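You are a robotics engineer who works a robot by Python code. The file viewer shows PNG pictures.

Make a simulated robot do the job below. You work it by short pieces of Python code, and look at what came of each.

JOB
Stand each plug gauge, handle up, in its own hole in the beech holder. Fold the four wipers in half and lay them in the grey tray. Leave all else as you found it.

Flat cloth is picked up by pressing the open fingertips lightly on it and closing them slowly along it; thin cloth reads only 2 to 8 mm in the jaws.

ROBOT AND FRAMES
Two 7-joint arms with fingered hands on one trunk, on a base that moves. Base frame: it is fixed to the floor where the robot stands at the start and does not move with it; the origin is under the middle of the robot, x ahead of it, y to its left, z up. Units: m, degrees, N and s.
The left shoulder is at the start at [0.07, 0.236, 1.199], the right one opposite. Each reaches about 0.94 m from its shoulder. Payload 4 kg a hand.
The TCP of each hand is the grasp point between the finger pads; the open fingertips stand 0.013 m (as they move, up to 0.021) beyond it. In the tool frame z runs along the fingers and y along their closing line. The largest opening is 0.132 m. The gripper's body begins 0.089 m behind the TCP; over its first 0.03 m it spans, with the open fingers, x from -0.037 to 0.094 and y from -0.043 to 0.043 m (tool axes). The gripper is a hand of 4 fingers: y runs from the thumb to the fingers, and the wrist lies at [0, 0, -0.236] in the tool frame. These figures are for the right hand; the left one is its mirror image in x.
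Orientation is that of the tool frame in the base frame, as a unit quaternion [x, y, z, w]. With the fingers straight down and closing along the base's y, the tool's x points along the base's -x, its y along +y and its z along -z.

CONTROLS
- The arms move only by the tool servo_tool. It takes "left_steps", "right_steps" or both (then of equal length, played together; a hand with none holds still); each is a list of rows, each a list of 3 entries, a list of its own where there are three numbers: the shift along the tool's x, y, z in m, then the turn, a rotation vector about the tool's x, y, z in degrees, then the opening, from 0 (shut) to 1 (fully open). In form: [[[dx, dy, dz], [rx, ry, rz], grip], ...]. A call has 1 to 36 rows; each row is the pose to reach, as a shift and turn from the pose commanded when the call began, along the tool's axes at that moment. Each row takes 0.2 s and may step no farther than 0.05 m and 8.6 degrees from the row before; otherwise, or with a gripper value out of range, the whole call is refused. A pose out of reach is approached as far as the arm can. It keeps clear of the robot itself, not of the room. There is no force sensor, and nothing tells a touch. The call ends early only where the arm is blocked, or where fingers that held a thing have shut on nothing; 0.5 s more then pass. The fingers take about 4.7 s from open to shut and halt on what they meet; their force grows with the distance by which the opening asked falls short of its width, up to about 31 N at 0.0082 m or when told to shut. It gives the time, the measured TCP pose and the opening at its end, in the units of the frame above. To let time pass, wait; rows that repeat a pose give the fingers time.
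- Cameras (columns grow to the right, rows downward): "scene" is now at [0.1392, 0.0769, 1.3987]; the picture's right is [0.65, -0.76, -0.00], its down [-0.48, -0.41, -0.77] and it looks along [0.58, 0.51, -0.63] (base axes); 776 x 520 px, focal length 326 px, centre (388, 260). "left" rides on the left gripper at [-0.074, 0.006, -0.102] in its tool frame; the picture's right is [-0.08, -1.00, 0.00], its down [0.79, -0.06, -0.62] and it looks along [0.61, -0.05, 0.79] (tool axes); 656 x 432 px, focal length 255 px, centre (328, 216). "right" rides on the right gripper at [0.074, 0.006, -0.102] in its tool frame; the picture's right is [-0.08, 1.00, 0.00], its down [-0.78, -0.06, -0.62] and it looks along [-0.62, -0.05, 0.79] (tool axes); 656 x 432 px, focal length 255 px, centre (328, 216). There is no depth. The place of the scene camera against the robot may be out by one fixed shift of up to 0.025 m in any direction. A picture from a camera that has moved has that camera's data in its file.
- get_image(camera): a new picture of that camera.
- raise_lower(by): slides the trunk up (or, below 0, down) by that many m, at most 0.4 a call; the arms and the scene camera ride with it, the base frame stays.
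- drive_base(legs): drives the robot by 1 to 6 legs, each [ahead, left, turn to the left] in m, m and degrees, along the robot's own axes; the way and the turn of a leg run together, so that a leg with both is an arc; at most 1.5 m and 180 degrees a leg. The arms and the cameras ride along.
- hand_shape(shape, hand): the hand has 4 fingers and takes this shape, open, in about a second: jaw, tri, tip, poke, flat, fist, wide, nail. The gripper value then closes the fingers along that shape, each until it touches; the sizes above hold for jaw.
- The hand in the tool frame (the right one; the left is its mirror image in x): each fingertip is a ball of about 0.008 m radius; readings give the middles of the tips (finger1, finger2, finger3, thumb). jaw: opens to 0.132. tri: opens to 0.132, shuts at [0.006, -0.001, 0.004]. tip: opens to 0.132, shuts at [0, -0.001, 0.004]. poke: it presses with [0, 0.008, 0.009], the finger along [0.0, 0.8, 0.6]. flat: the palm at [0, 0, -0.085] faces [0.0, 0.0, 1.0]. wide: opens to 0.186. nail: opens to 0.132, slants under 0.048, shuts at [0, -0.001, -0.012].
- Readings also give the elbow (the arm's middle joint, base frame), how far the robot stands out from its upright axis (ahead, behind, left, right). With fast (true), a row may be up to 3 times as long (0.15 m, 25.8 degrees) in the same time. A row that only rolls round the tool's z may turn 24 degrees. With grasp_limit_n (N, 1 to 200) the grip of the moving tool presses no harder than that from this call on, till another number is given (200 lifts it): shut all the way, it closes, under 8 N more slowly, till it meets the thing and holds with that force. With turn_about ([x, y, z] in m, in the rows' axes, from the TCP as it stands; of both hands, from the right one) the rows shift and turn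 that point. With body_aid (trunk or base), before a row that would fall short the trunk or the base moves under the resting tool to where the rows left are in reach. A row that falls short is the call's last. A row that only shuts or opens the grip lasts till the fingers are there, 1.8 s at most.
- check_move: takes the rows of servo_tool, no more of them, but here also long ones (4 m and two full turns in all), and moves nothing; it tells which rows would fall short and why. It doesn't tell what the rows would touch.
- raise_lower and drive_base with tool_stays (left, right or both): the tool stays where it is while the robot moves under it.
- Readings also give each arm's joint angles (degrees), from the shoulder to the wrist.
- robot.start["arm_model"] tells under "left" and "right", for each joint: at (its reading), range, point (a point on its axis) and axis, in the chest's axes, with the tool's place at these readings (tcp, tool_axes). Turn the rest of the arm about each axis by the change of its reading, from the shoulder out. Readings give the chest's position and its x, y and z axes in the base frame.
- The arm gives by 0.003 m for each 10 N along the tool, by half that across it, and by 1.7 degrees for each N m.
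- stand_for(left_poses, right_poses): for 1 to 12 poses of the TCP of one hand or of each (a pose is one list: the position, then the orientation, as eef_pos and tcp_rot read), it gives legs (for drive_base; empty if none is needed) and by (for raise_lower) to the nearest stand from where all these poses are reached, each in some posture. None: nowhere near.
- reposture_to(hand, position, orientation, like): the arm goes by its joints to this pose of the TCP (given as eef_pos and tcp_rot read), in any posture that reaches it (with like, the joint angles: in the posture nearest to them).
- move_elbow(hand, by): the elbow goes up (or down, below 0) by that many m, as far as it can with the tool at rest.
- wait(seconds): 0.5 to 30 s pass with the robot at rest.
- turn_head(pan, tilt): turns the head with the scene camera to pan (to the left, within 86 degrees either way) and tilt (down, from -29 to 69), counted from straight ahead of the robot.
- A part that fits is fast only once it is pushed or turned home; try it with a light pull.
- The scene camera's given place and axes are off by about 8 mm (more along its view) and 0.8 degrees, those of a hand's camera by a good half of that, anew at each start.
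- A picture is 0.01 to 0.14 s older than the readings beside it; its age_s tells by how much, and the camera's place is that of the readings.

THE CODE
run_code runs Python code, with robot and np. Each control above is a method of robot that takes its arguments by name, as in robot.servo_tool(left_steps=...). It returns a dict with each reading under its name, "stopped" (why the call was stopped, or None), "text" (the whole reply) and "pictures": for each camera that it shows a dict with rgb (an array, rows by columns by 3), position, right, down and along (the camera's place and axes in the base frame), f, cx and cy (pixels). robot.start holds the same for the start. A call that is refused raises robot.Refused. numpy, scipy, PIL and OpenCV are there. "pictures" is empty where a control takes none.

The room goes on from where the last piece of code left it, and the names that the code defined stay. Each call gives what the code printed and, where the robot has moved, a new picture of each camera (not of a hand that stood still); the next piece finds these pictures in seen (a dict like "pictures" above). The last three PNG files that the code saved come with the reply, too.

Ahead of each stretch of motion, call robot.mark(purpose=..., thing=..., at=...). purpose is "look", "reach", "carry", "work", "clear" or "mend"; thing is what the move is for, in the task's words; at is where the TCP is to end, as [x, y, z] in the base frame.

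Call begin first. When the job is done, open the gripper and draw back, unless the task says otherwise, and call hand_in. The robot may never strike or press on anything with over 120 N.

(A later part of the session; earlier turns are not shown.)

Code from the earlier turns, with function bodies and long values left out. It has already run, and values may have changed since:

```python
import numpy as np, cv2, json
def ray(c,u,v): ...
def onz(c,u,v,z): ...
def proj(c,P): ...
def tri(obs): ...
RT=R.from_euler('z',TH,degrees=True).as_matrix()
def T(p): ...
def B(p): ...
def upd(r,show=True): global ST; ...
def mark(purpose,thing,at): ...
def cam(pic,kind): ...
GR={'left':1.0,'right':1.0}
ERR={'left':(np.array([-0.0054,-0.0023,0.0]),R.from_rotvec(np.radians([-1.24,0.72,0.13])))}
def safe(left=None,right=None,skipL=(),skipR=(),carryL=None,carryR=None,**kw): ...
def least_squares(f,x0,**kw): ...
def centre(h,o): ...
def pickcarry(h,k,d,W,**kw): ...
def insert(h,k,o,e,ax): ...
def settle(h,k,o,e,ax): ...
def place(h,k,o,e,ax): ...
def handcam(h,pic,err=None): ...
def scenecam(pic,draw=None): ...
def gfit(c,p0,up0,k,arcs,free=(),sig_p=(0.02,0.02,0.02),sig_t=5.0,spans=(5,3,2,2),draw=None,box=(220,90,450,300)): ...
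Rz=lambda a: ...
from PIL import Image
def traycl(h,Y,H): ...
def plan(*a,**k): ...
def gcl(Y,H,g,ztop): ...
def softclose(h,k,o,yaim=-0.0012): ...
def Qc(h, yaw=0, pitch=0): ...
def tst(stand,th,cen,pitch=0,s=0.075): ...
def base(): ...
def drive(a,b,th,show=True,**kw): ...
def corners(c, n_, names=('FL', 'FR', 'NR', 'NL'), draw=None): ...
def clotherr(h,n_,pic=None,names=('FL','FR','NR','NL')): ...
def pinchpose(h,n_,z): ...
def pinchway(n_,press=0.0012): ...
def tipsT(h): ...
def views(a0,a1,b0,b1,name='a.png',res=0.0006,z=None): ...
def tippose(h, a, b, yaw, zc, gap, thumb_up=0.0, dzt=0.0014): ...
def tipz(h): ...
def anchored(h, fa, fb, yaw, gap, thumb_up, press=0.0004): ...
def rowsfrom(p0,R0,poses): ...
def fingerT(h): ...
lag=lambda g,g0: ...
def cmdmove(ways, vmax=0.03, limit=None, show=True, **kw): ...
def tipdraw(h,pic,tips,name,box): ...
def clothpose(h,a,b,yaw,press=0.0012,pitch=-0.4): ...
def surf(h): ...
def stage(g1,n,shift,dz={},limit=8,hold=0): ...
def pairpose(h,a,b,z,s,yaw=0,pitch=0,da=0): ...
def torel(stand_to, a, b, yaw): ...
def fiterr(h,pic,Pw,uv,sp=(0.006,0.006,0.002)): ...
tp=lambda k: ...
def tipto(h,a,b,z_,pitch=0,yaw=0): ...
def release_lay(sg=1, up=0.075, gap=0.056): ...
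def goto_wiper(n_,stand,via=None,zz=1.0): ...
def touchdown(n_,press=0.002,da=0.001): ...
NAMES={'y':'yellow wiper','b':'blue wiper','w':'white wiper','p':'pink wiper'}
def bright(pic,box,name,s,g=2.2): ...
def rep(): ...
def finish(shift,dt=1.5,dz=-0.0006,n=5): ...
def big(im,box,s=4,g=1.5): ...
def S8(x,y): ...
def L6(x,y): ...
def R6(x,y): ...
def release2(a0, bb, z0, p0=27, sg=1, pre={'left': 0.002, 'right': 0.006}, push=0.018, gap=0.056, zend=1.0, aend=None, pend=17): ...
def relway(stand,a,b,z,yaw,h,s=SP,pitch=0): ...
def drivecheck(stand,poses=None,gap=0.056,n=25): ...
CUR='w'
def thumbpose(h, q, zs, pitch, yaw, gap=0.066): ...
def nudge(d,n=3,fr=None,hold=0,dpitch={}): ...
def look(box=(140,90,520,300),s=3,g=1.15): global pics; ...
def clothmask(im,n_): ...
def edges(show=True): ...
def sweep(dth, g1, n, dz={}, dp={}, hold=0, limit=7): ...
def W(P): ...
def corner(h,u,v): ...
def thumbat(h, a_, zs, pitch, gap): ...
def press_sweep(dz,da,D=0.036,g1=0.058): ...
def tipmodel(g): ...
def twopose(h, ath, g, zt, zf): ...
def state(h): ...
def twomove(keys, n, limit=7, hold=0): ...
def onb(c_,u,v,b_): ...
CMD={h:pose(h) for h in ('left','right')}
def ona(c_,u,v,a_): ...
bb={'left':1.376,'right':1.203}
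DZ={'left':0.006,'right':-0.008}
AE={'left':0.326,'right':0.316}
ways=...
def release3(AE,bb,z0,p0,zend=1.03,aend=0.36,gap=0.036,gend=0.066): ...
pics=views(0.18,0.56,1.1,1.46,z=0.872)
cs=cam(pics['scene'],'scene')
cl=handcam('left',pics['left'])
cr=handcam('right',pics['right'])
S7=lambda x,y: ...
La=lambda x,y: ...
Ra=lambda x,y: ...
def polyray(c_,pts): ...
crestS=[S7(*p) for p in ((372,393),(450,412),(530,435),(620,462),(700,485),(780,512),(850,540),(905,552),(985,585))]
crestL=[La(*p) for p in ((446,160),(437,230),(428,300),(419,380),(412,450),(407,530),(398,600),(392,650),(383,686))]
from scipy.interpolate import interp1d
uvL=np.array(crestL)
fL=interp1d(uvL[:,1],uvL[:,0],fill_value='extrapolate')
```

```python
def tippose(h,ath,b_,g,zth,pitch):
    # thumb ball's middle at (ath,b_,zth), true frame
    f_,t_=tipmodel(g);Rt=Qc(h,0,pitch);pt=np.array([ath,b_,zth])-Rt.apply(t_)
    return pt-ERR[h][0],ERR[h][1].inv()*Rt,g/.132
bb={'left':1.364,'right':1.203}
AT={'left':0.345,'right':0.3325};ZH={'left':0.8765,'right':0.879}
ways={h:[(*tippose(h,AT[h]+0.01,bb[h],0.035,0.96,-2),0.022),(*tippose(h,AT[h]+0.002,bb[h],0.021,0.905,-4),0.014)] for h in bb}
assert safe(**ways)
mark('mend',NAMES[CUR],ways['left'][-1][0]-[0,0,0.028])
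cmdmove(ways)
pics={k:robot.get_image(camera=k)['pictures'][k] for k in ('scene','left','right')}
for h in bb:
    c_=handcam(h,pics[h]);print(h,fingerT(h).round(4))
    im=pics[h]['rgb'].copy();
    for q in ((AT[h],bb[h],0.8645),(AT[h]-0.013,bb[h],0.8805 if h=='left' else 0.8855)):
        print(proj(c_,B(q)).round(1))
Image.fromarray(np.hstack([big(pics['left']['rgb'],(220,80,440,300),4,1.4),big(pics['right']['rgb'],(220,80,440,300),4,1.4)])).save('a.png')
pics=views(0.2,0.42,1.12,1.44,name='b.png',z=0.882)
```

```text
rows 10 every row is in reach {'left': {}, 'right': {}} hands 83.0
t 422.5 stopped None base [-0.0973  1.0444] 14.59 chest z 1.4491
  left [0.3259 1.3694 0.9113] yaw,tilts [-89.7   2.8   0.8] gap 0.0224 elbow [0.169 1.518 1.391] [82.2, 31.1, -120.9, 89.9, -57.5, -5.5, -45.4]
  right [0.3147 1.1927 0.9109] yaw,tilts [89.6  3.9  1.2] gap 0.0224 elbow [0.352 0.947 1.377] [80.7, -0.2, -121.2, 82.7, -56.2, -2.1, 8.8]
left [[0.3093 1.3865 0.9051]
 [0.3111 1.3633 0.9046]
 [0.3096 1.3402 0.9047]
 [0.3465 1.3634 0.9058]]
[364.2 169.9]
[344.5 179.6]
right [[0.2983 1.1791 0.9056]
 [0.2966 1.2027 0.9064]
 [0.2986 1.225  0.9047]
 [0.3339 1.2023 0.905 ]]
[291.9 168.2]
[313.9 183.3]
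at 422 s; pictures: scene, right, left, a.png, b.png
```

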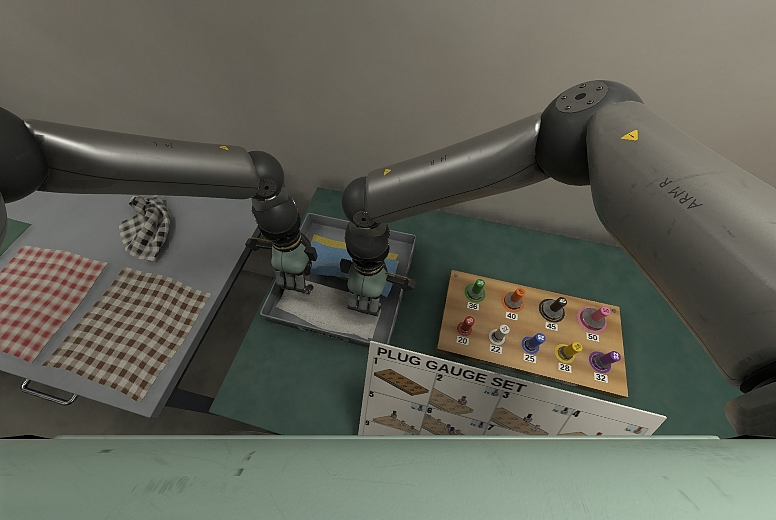

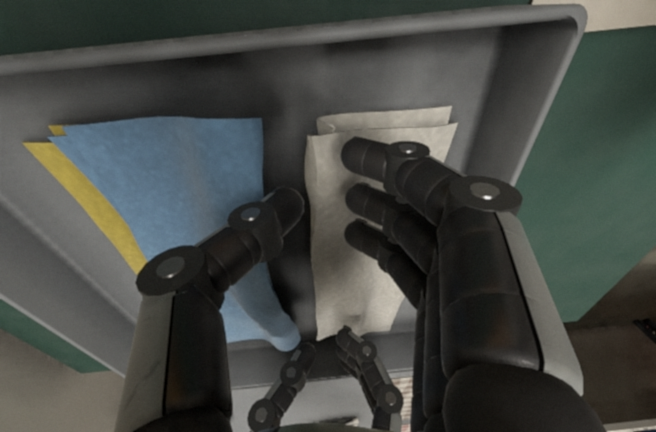

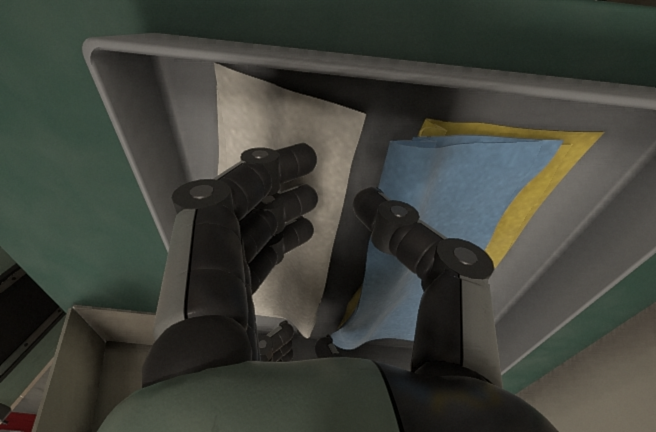

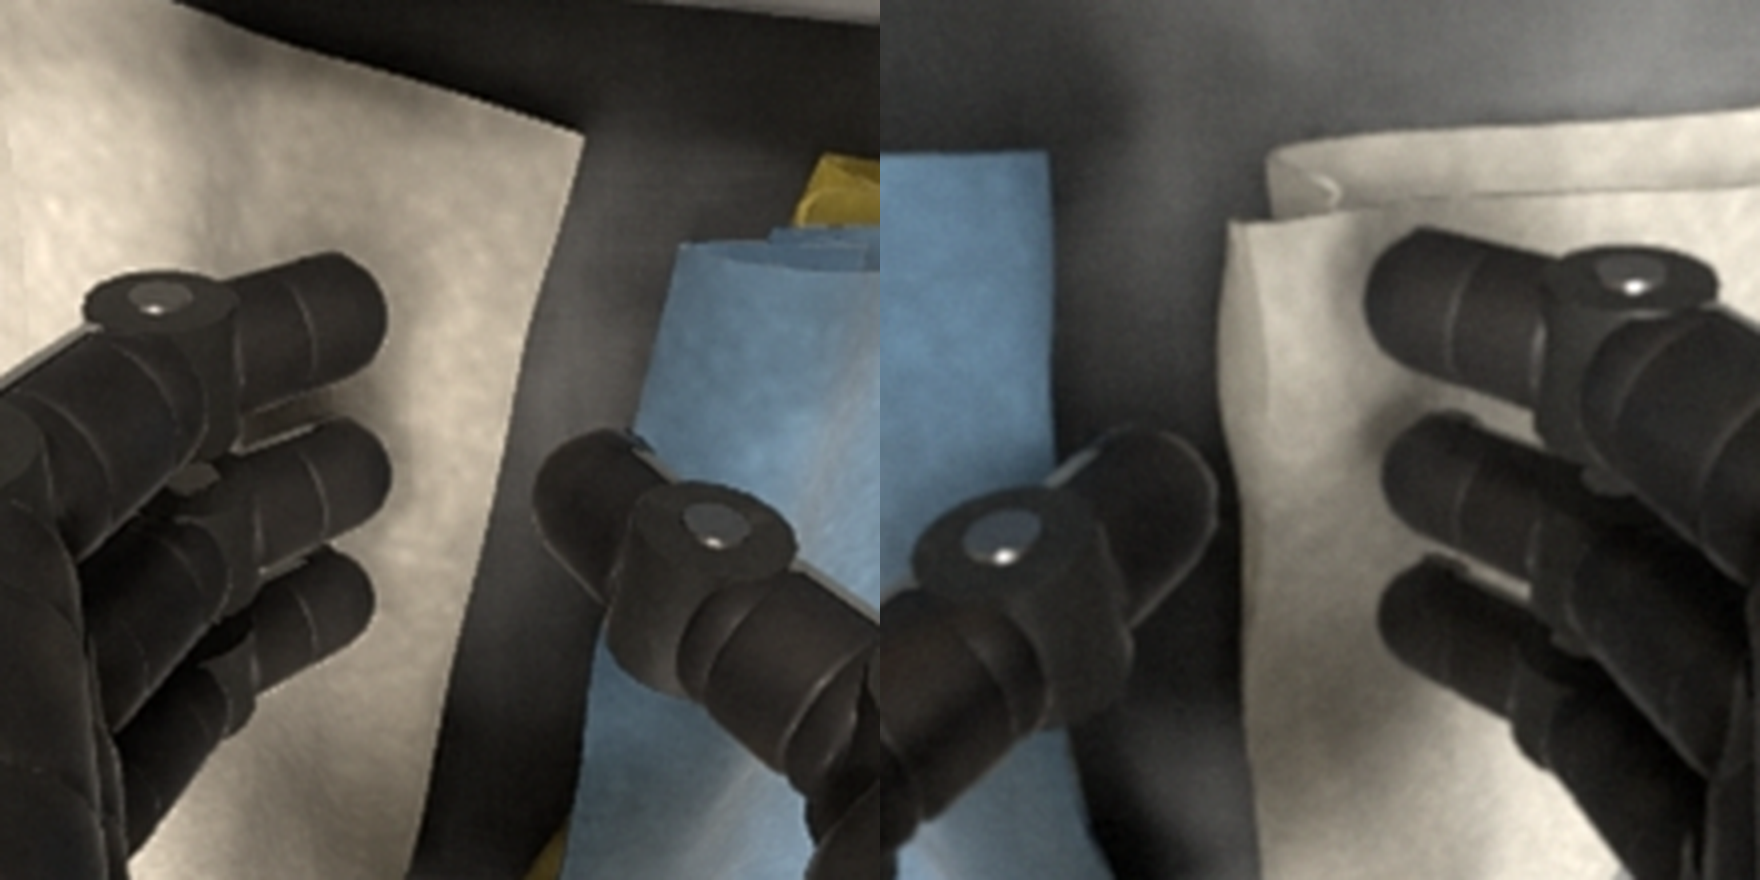

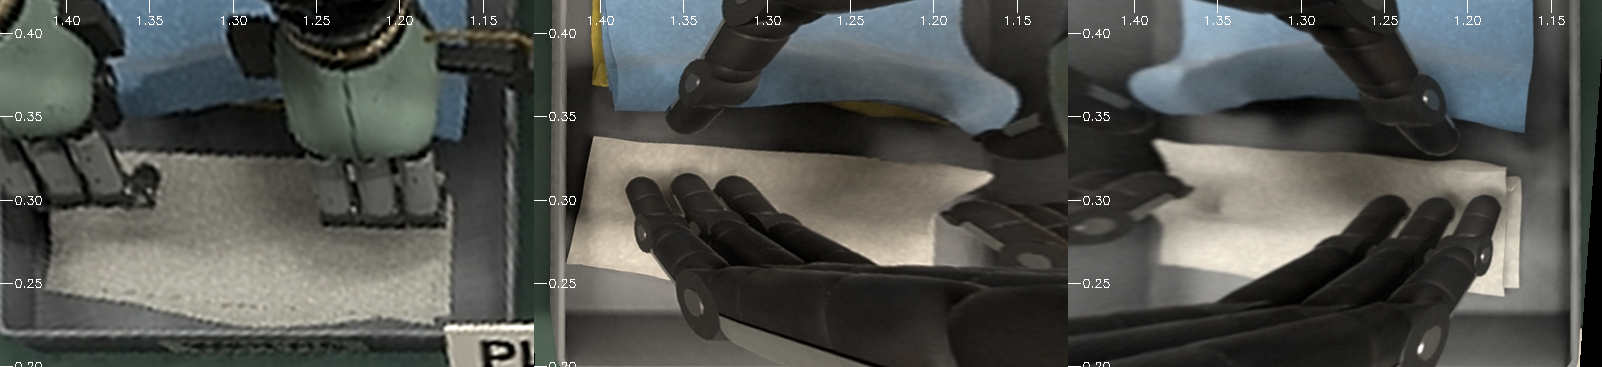

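```python
PP={'left':-6,'right':-8}
ways={h:[(*tippose(h,AT[h]+0.001,bb[h],0.021,ZH[h]+0.008,PP[h]),0.01),(*tippose(h,AT[h]+0.0005,bb[h],0.021,ZH[h],PP[h]),0.005)] for h in bb}
cmdmove(ways);rep()
look((220,100,460,290),4,1.4)
```

```text
t 424.0 stopped None base [-0.0973  1.0444] 14.59 chest z 1.4491
  left [0.3244 1.3696 0.8837] yaw,tilts [-89.8   4.3   0.8] gap 0.0202 elbow [0.174 1.506 1.373] [79.0, 28.7, -121.6, 84.4, -56.2, -4.1, -47.5]
  right [0.3135 1.1928 0.8865] yaw,tilts [89.5  7.7  1.1] gap 0.0208 elbow [0.347 0.95  1.358] [77.5, -1.1, -122.1, 76.2, -54.7, 2.4, 4.4]
left [-0.  -0.4  0.7] [ 0.14 -0.36 -0.07] [872.5 872.8 871.4 868.4] [[-0.0226, 0.0186, 0.0053], [-0.0001, 0.0185, 0.0049], [0.0232, 0.018, 0.0062], [0.0002, -0.0195, 0.0039]]
right [ 0.4 -0.8  0.9] [ 0.05 -0.14 -0.18] [876.6 875.7 876.5 870.5] [[0.0232, 0.0189, 0.0047], [-0.0002, 0.0192, 0.0057], [-0.0236, 0.0172, 0.0046], [-0.0003, -0.0196, 0.0039]]
at 424 s; pictures: scene, right, left, a.png
```

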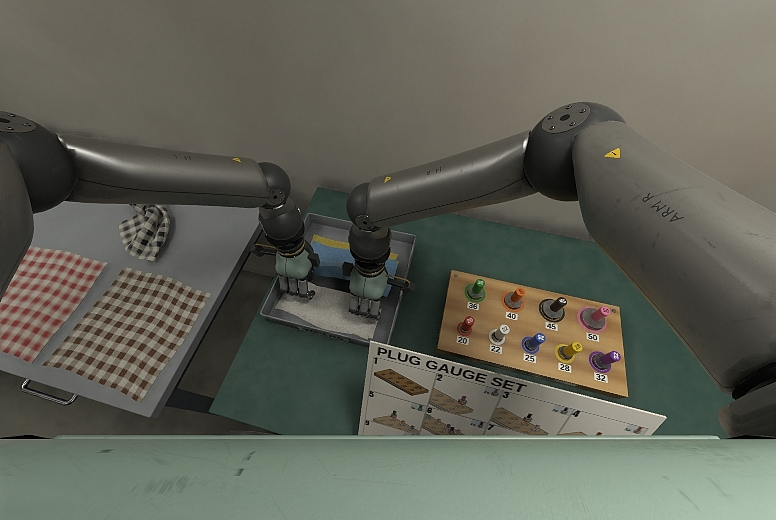

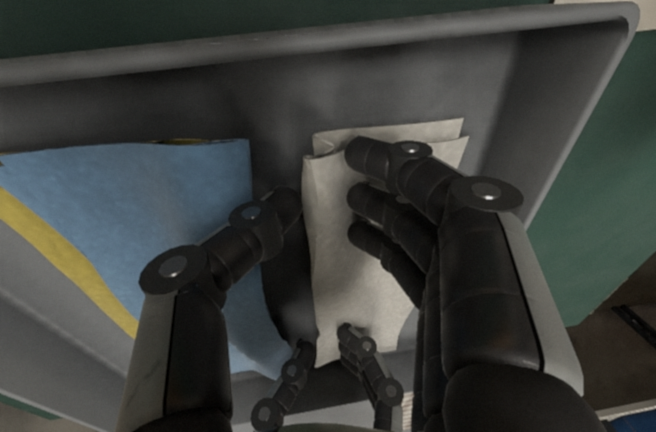

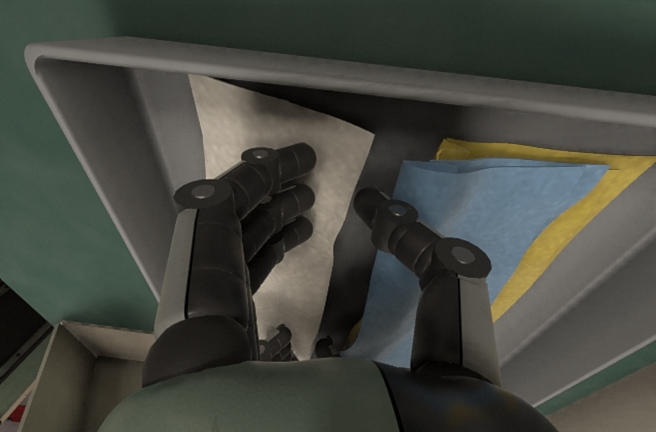

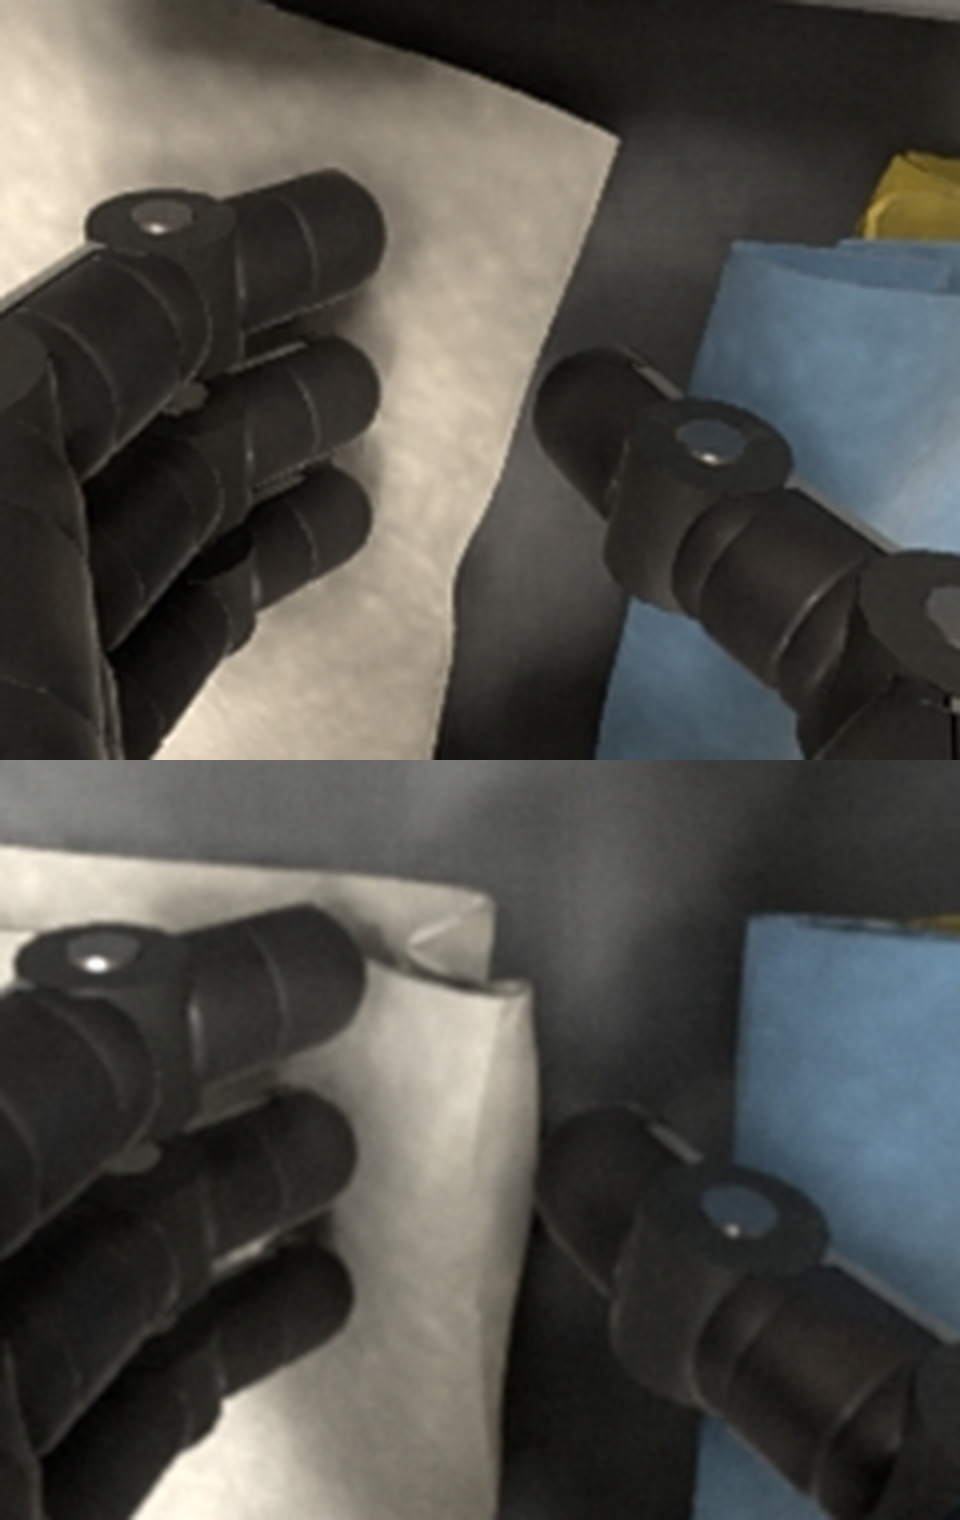

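```python
st={}
for h,dz,pp in (('left',-0.0012,-4),('right',-0.001,-6)):
    P=[tippose(h,AT[h]+0.0005,bb[h],0.021,ZH[h]+dz,pp)]
    for f in (0.33,0.66,1.0): P.append(tippose(h,AT[h]+0.0005-0.010*f,bb[h],0.021-0.014*f,ZH[h]+dz,pp))
    P+=[P[-1]]
    st[h+'_steps']=rowsfrom(*CMD[h],P);CMD[h]=P[-1][:2];GR[h]=P[-1][2]
r=robot.servo_tool(**st,grasp_limit_n=7);upd(r,False);rep();print(r['stopped'],[ST[h+'_finger_gap'] for h in ('left','right')])
look((220,100,460,290),4,1.4)
```

```text
left [-0.1 -0.7  2.2] [ 0.03  0.19 -0.05] [871.2 871.3 870.4 871.3] [[-0.0226, 0.0114, 0.0041], [-0.0003, 0.0124, 0.004], [0.0225, 0.0114, 0.0048], [-0.0002, -0.0102, 0.0007]]
right [-0.3 -0.5  0.7] [ 0.34  0.13 -0.1 ] [873.  872.1 872.8 871.1] [[0.023, 0.011, 0.0035], [0.0006, 0.0133, 0.0047], [-0.0229, 0.0131, 0.0042], [0.0002, -0.0106, 0.0015]]
None [0.0131, 0.015]
at 426 s; pictures: scene, right, left, a.png
```

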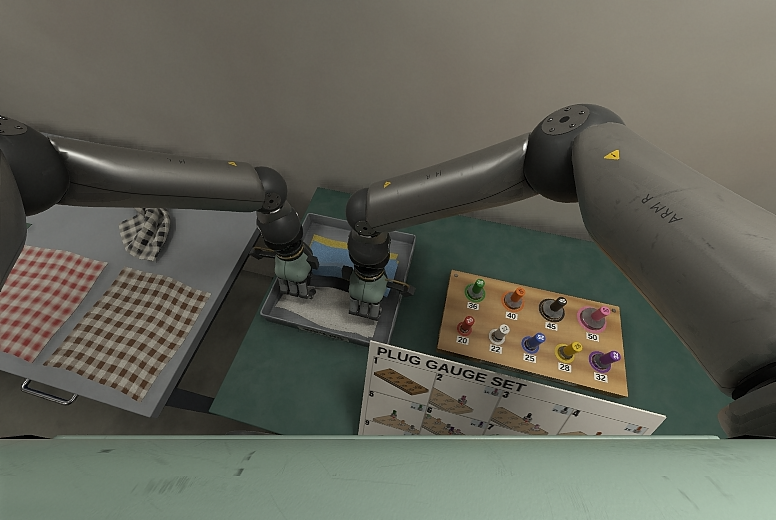

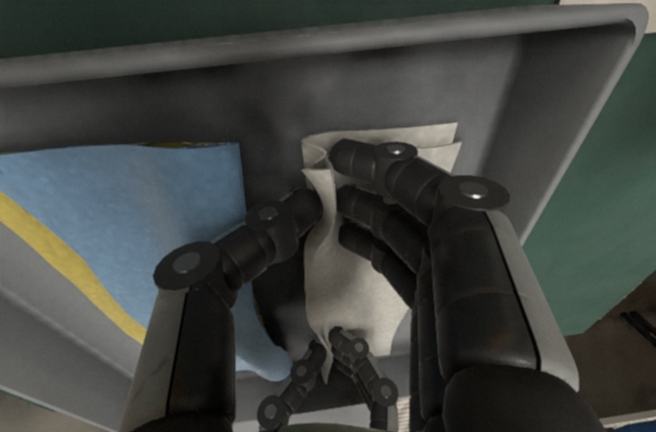

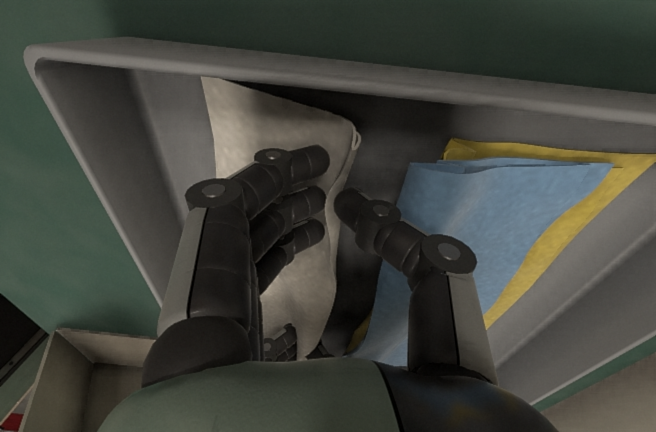

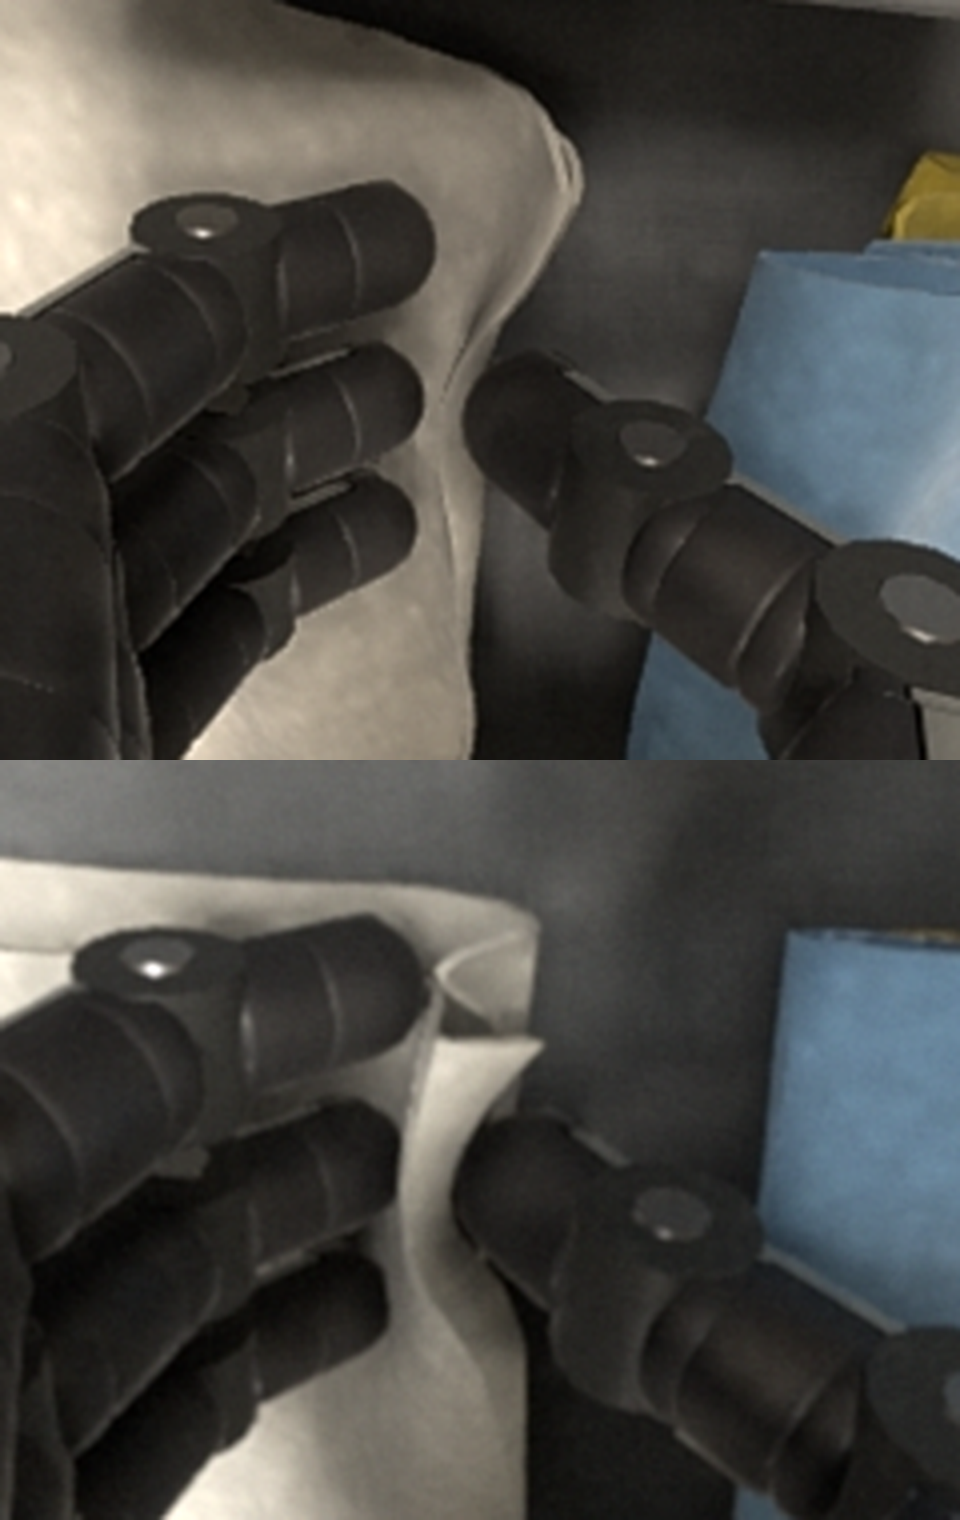

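```python
st={}
for h,dz in (('left',0.0012),('right',0.0)):
    p0,R0=CMD[h];P=[(p0+[0,0,dz],R0,0.0)]*4+[(p0+[-0.25*z_,0,dz+z_],R0,0.0) for z_ in (0.002,0.005,0.010,0.016,0.023,0.03)]
    st[h+'_steps']=rowsfrom(p0,R0,P);CMD[h]=P[-1][:2];GR[h]=0.0
r=robot.servo_tool(**st,grasp_limit_n=7);upd(r,False);rep();print(r['stopped'],[ST[h+'_finger_gap'] for h in ('left','right')])
look((200,70,460,290),4,1.4)
```

```text
left [ 0.3 -0.8  1.3] [-0.06  0.11  0.11] [901.4 900.4 901.1 900.5] [[-0.0235, 0.0067, 0.0038], [-0.0003, 0.0114, 0.0051], [0.0234, 0.006, 0.0041], [-0.0001, -0.0064, 0.002]]
right [-0.  -0.5  1.2] [ 0.34  0.13 -0.1 ] [902.9 903.3 903.4 902.4] [[0.0237, 0.0085, 0.0038], [0.0, 0.0116, 0.0039], [-0.0229, 0.01, 0.0037], [0.0003, -0.01, 0.0007]]
None [0.0026, 0.0088]
at 428 s; pictures: scene, right, left, a.png
```

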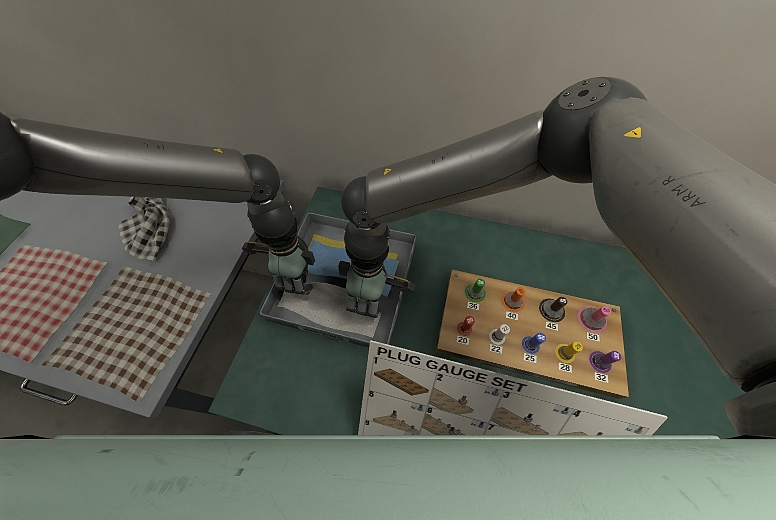

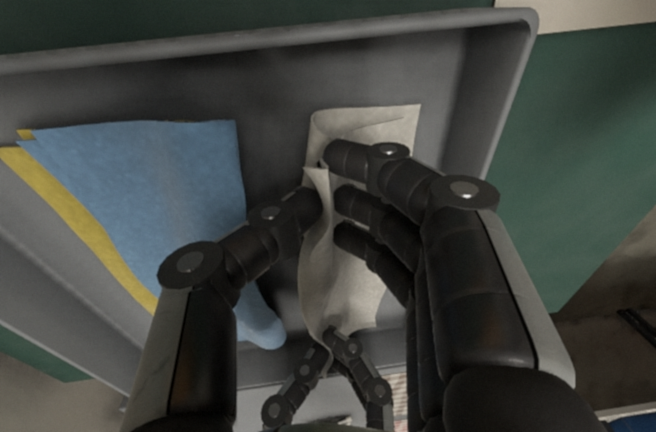

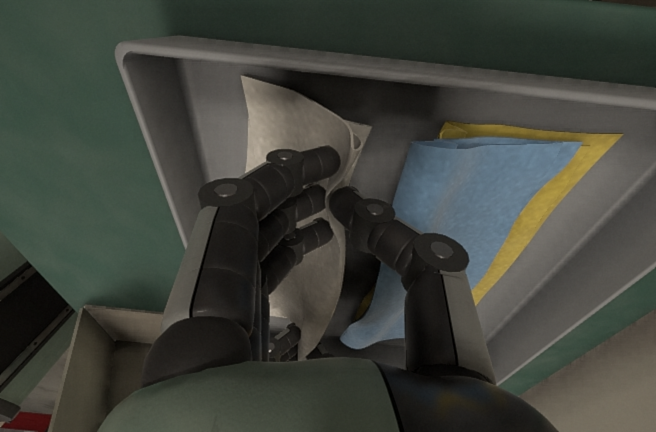

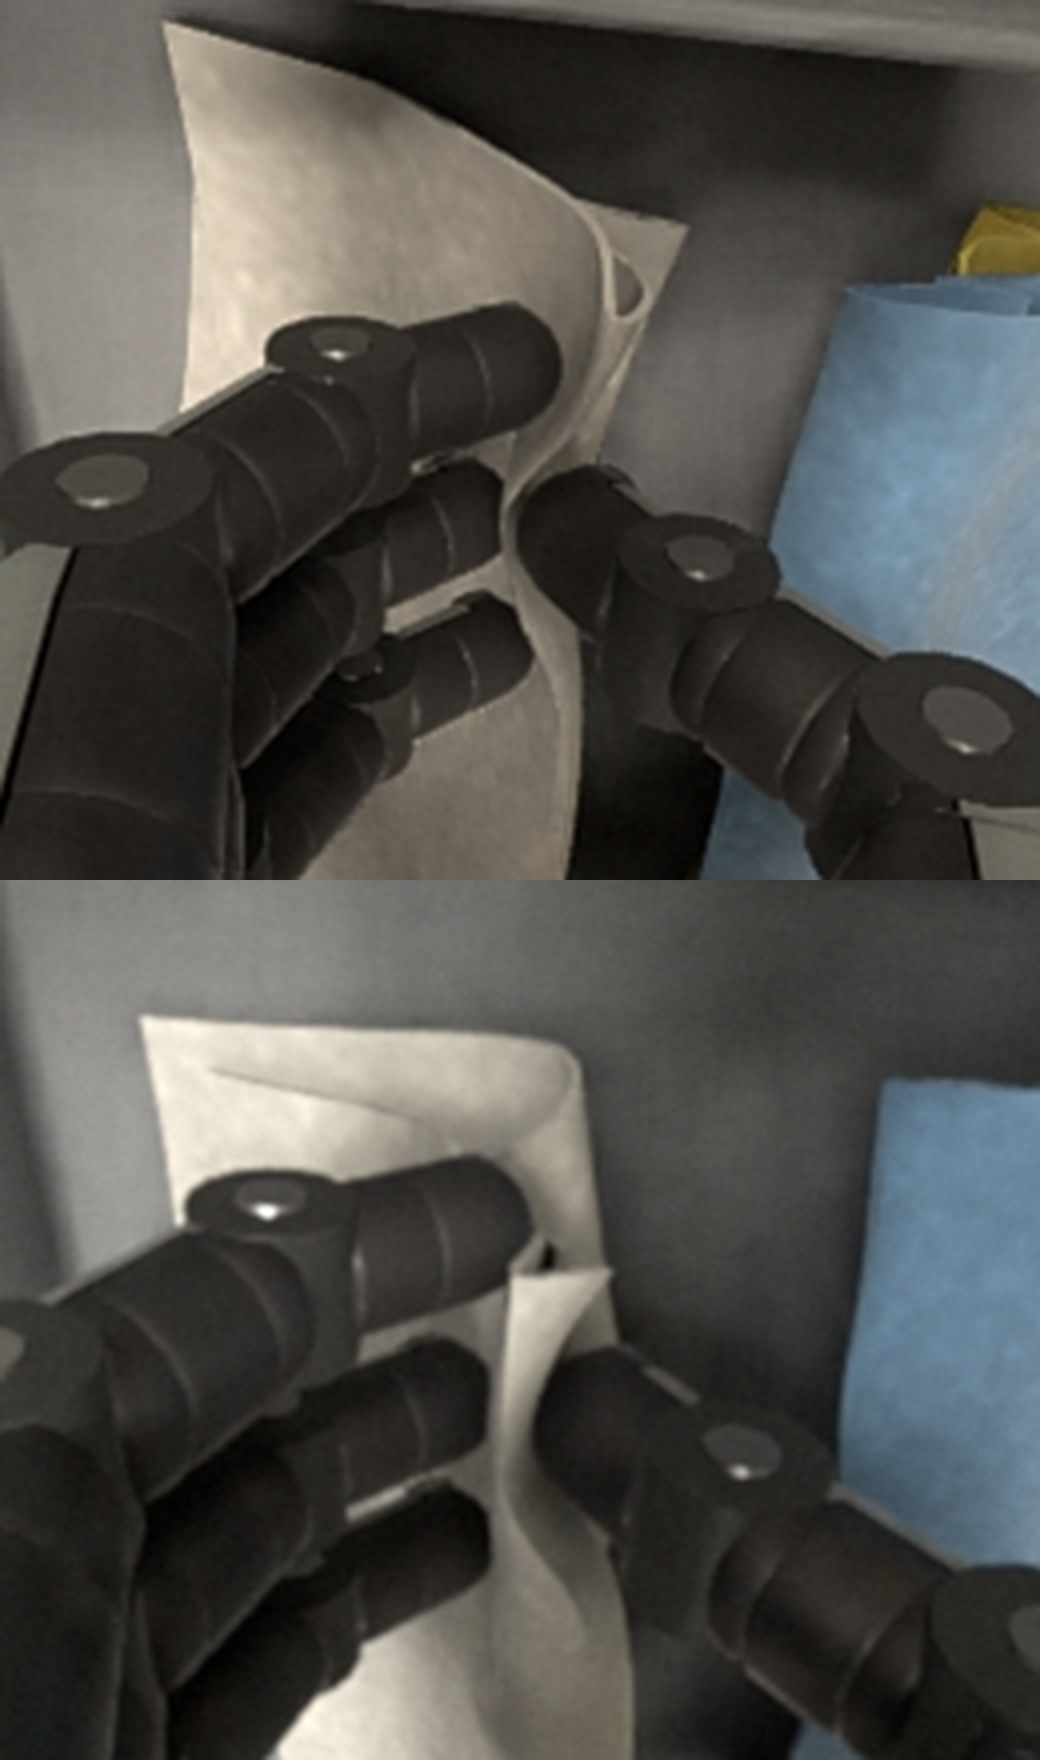

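```python
for h in bb: print(h,fingerT(h).round(4))
print(T(onz(handcam('left',pics['left']),241,74.5,0.867)),T(onz(handcam('left',pics['left']),371.5,126,0.868)),T(onz(handcam('right',pics['right']),420.5,103.5,0.866)))
ways={'left':[(*tipto('left',0.329,bb['left'],0.906,-6),0.0,0.007),(*tipto('left',0.338,bb['left'],0.897,-7),0.0,0.007)],
      'right':[(*tipto('right',0.318,bb['right']-0.002,0.908,-7),0.0,0.007),(*tipto('right',0.329,bb['right']-0.003,0.898,-7),0.0,0.007)]}
cmdmove(ways,limit=7)
pics={k:robot.get_image(camera=k)['pictures'][k] for k in ('scene','left','right')}
Image.fromarray(np.hstack([big(pics['left']['rgb'],(190,60,430,300),4,1.4),big(pics['right']['rgb'],(230,60,470,300),4,1.4)])).save('a.png')
Image.fromarray(big(pics['scene']['rgb'],(240,220,420,360),7,1.6)).save('b.png')
```

```text
left [[0.3084 1.3867 0.907 ]
 [0.3037 1.3635 0.906 ]
 [0.3092 1.3398 0.9067]
 [0.3217 1.3633 0.9078]]
right [[0.2938 1.1788 0.9091]
 [0.2908 1.2025 0.9094]
 [0.2924 1.2254 0.9096]
 [0.3126 1.2022 0.9103]]
[0.2567 1.4137 0.867 ] [0.3323 1.3937 0.868 ] [0.2408 1.1736 0.866 ]
t 430.3 stopped None base [-0.0973  1.0444] 14.59 chest z 1.4473
  left [0.3384 1.3695 0.9032] yaw,tilts [-89.7   5.6   0.8] gap 0.0003 elbow [0.183 1.5   1.386] [81.8, 27.2, -121.8, 83.2, -58.6, -0.3, -47.1]
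  right [0.3295 1.1897 0.9037] yaw,tilts [89.5  6.6  1.2] gap 0.0088 elbow [0.353 0.945 1.374] [80.5, 0.1, -122.0, 78.2, -55.1, 3.0, 5.0]
at 430 s; pictures: scene, right, left, a.png, b.png
```

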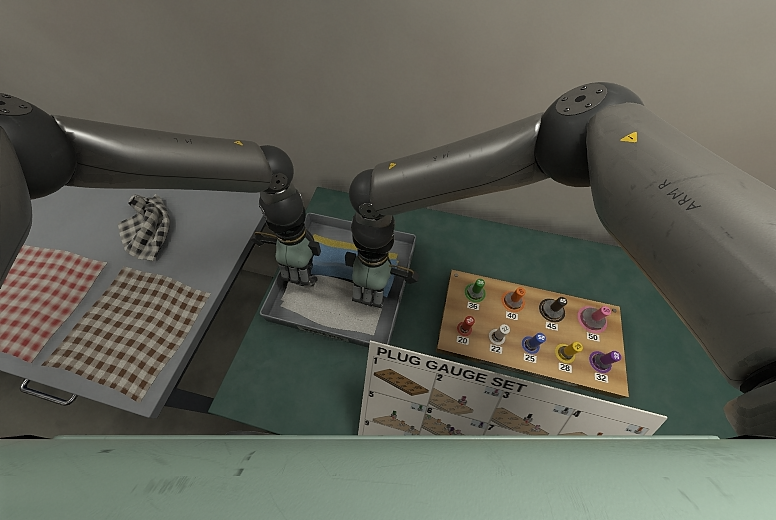

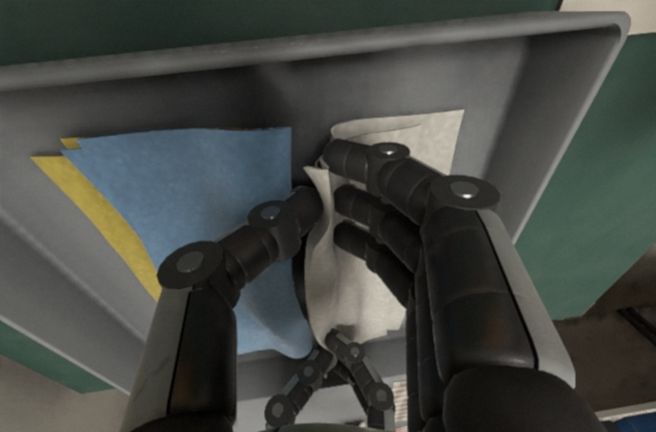

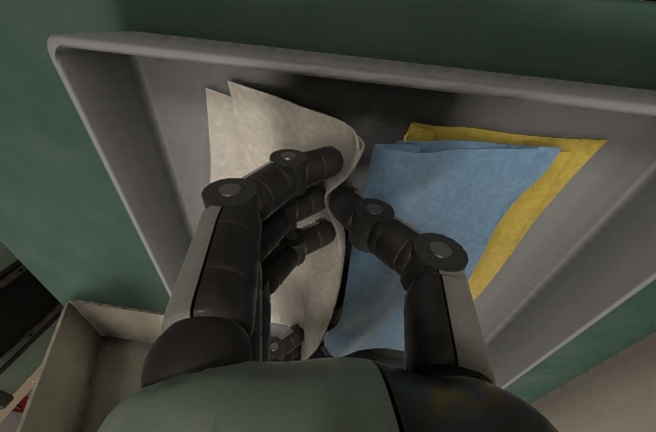

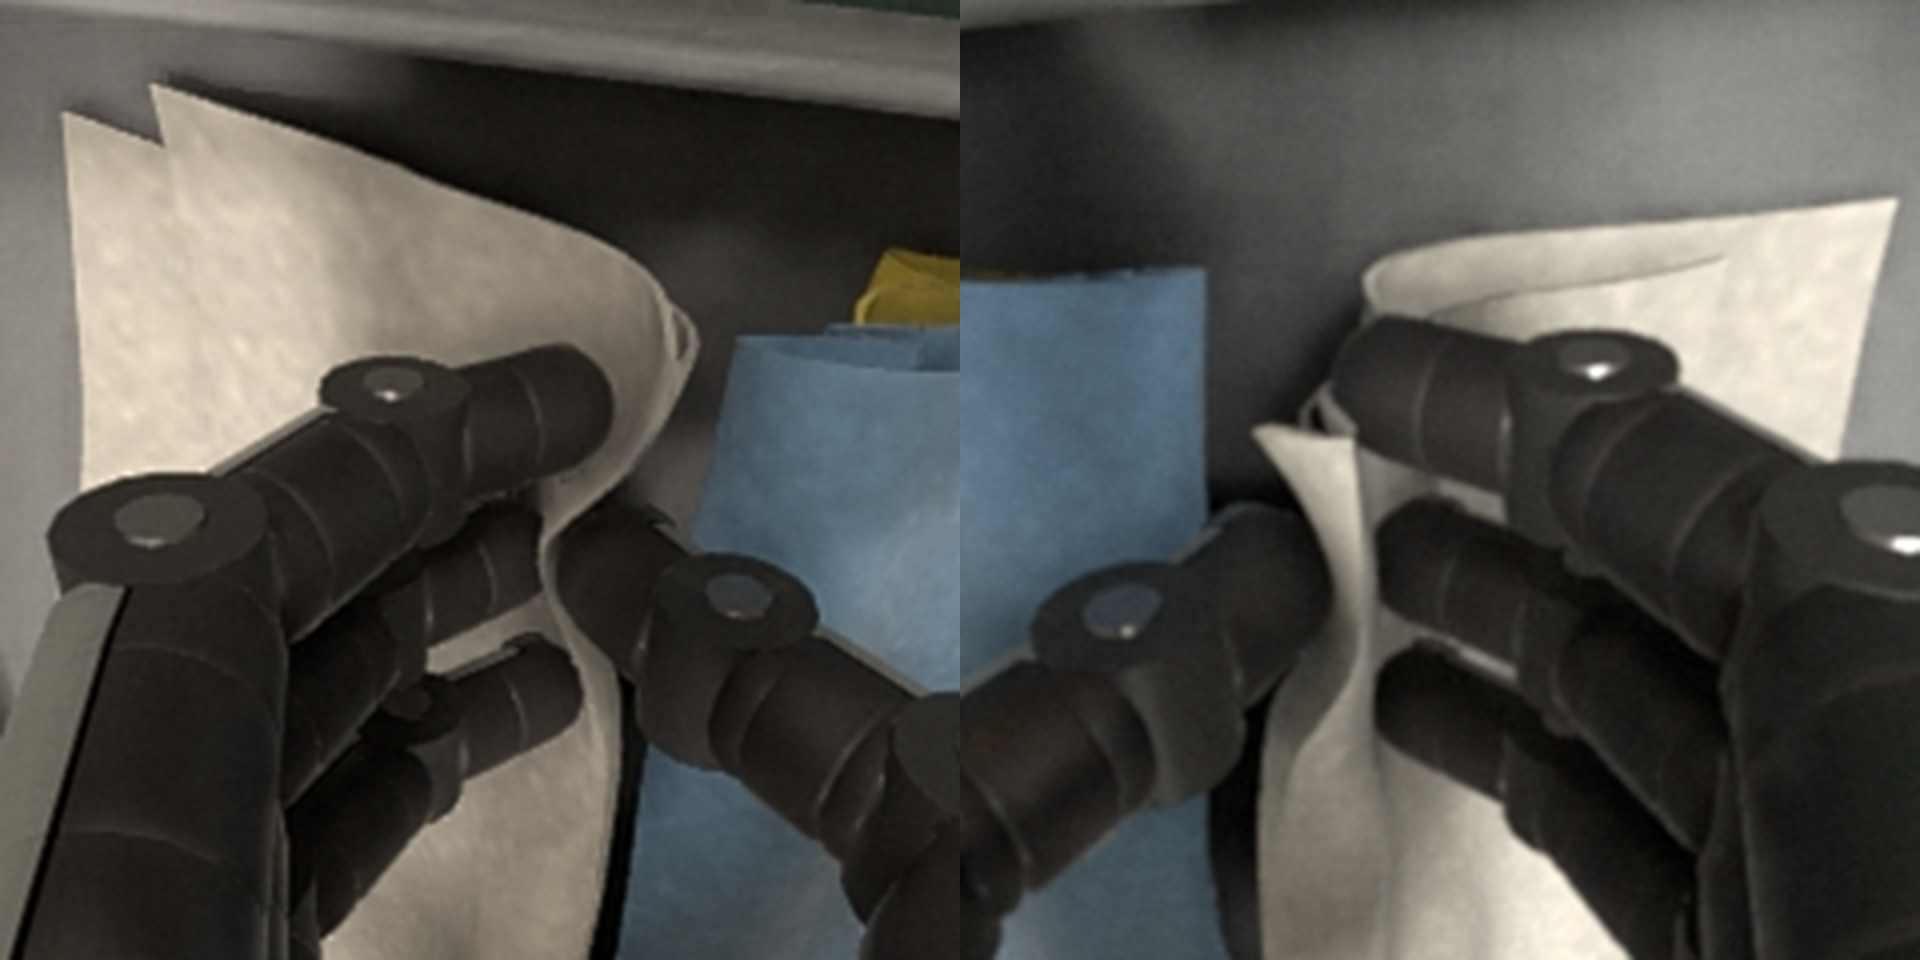

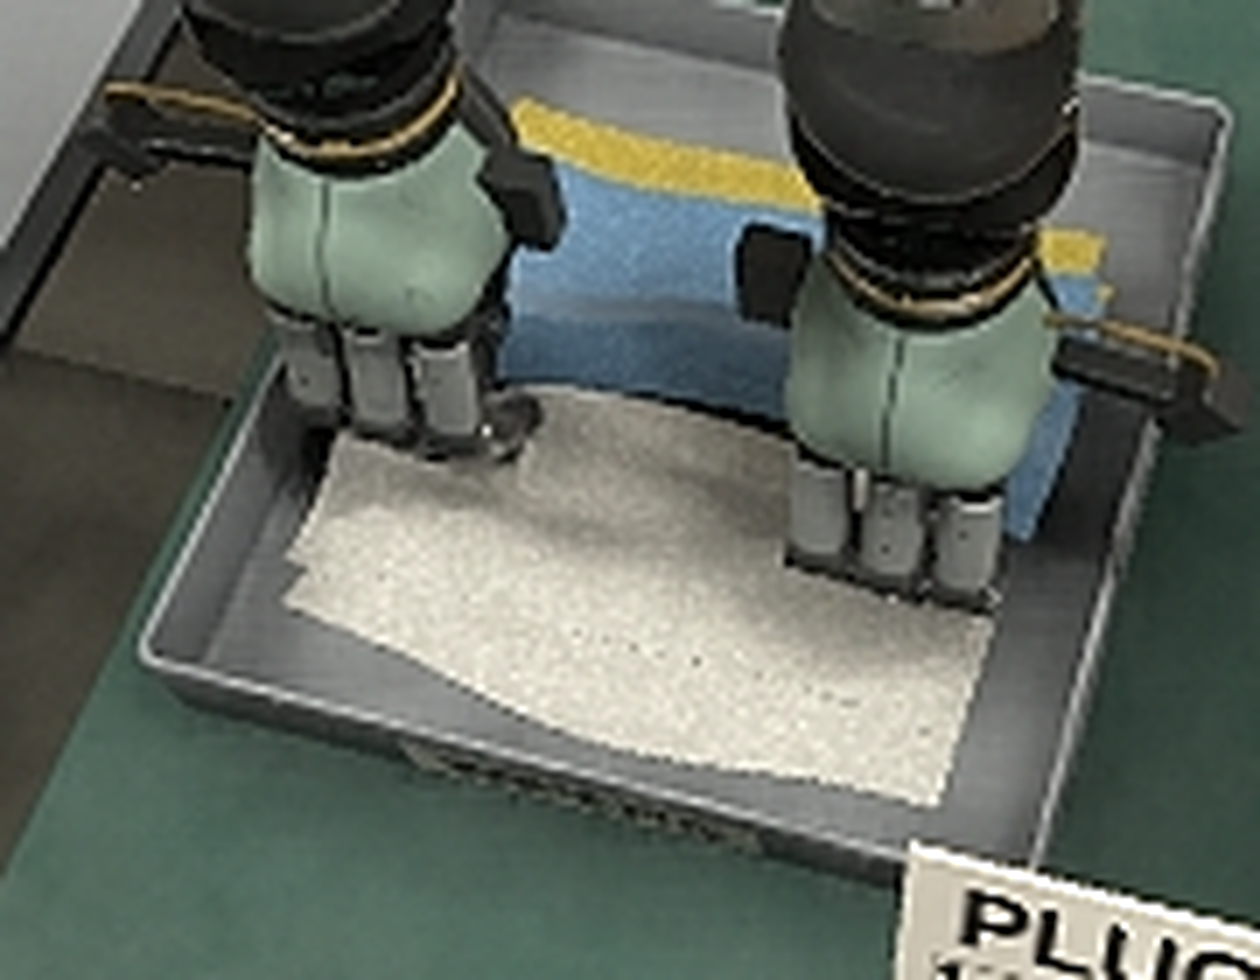

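```python
cl=handcam('left',pics['left']);cr=handcam('right',pics['right'])
print(T(onz(cl,205.5,88,0.866)),T(onz(cl,227.5,81,0.868)),T(onz(cr,464,109.5,0.866)),T(onz(cr,421,124.5,0.868)))
ways={'left':[(*tipto('left',0.338,bb['left'],0.887,-7),0.0,0.006),(*tipto('left',0.335,bb['left']-0.001,0.881,-7),0.0,0.005)],
      'right':[(*tipto('right',0.327,bb['right']-0.004,0.887,-7),0.0,0.006),(*tipto('right',0.321,bb['right']-0.005,0.881,-7),0.0,0.005)]}
cmdmove(ways,limit=7)
pics={k:robot.get_image(camera=k)['pictures'][k] for k in ('scene','left','right')}
Image.fromarray(np.hstack([big(pics['left']['rgb'],(170,60,410,300),4,1.4),big(pics['right']['rgb'],(250,60,490,300),4,1.4)])).save('a.png')
Image.fromarray(big(pics['scene']['rgb'],(240,220,420,360),7,1.6)).save('b.png')
```

```text
[0.26   1.4066 0.866 ] [0.2743 1.4118 0.868 ] [0.2464 1.1733 0.866 ] [0.2708 1.1779 0.868 ]
t 431.8 stopped None base [-0.0973  1.0444] 14.59 chest z 1.4473
  left [0.3352 1.3683 0.888 ] yaw,tilts [-89.7   5.6   0.8] gap 0.0003 elbow [0.184 1.496 1.376] [80.1, 26.5, -122.2, 81.7, -57.2, -0.9, -47.7]
  right [0.3218 1.1879 0.8862] yaw,tilts [89.5  6.5  1.1] gap 0.0088 elbow [0.349 0.947 1.361] [78.4, -0.5, -122.9, 77.1, -54.0, 1.8, 4.6]
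at 432 s; pictures: scene, right, left, a.png, b.png
```

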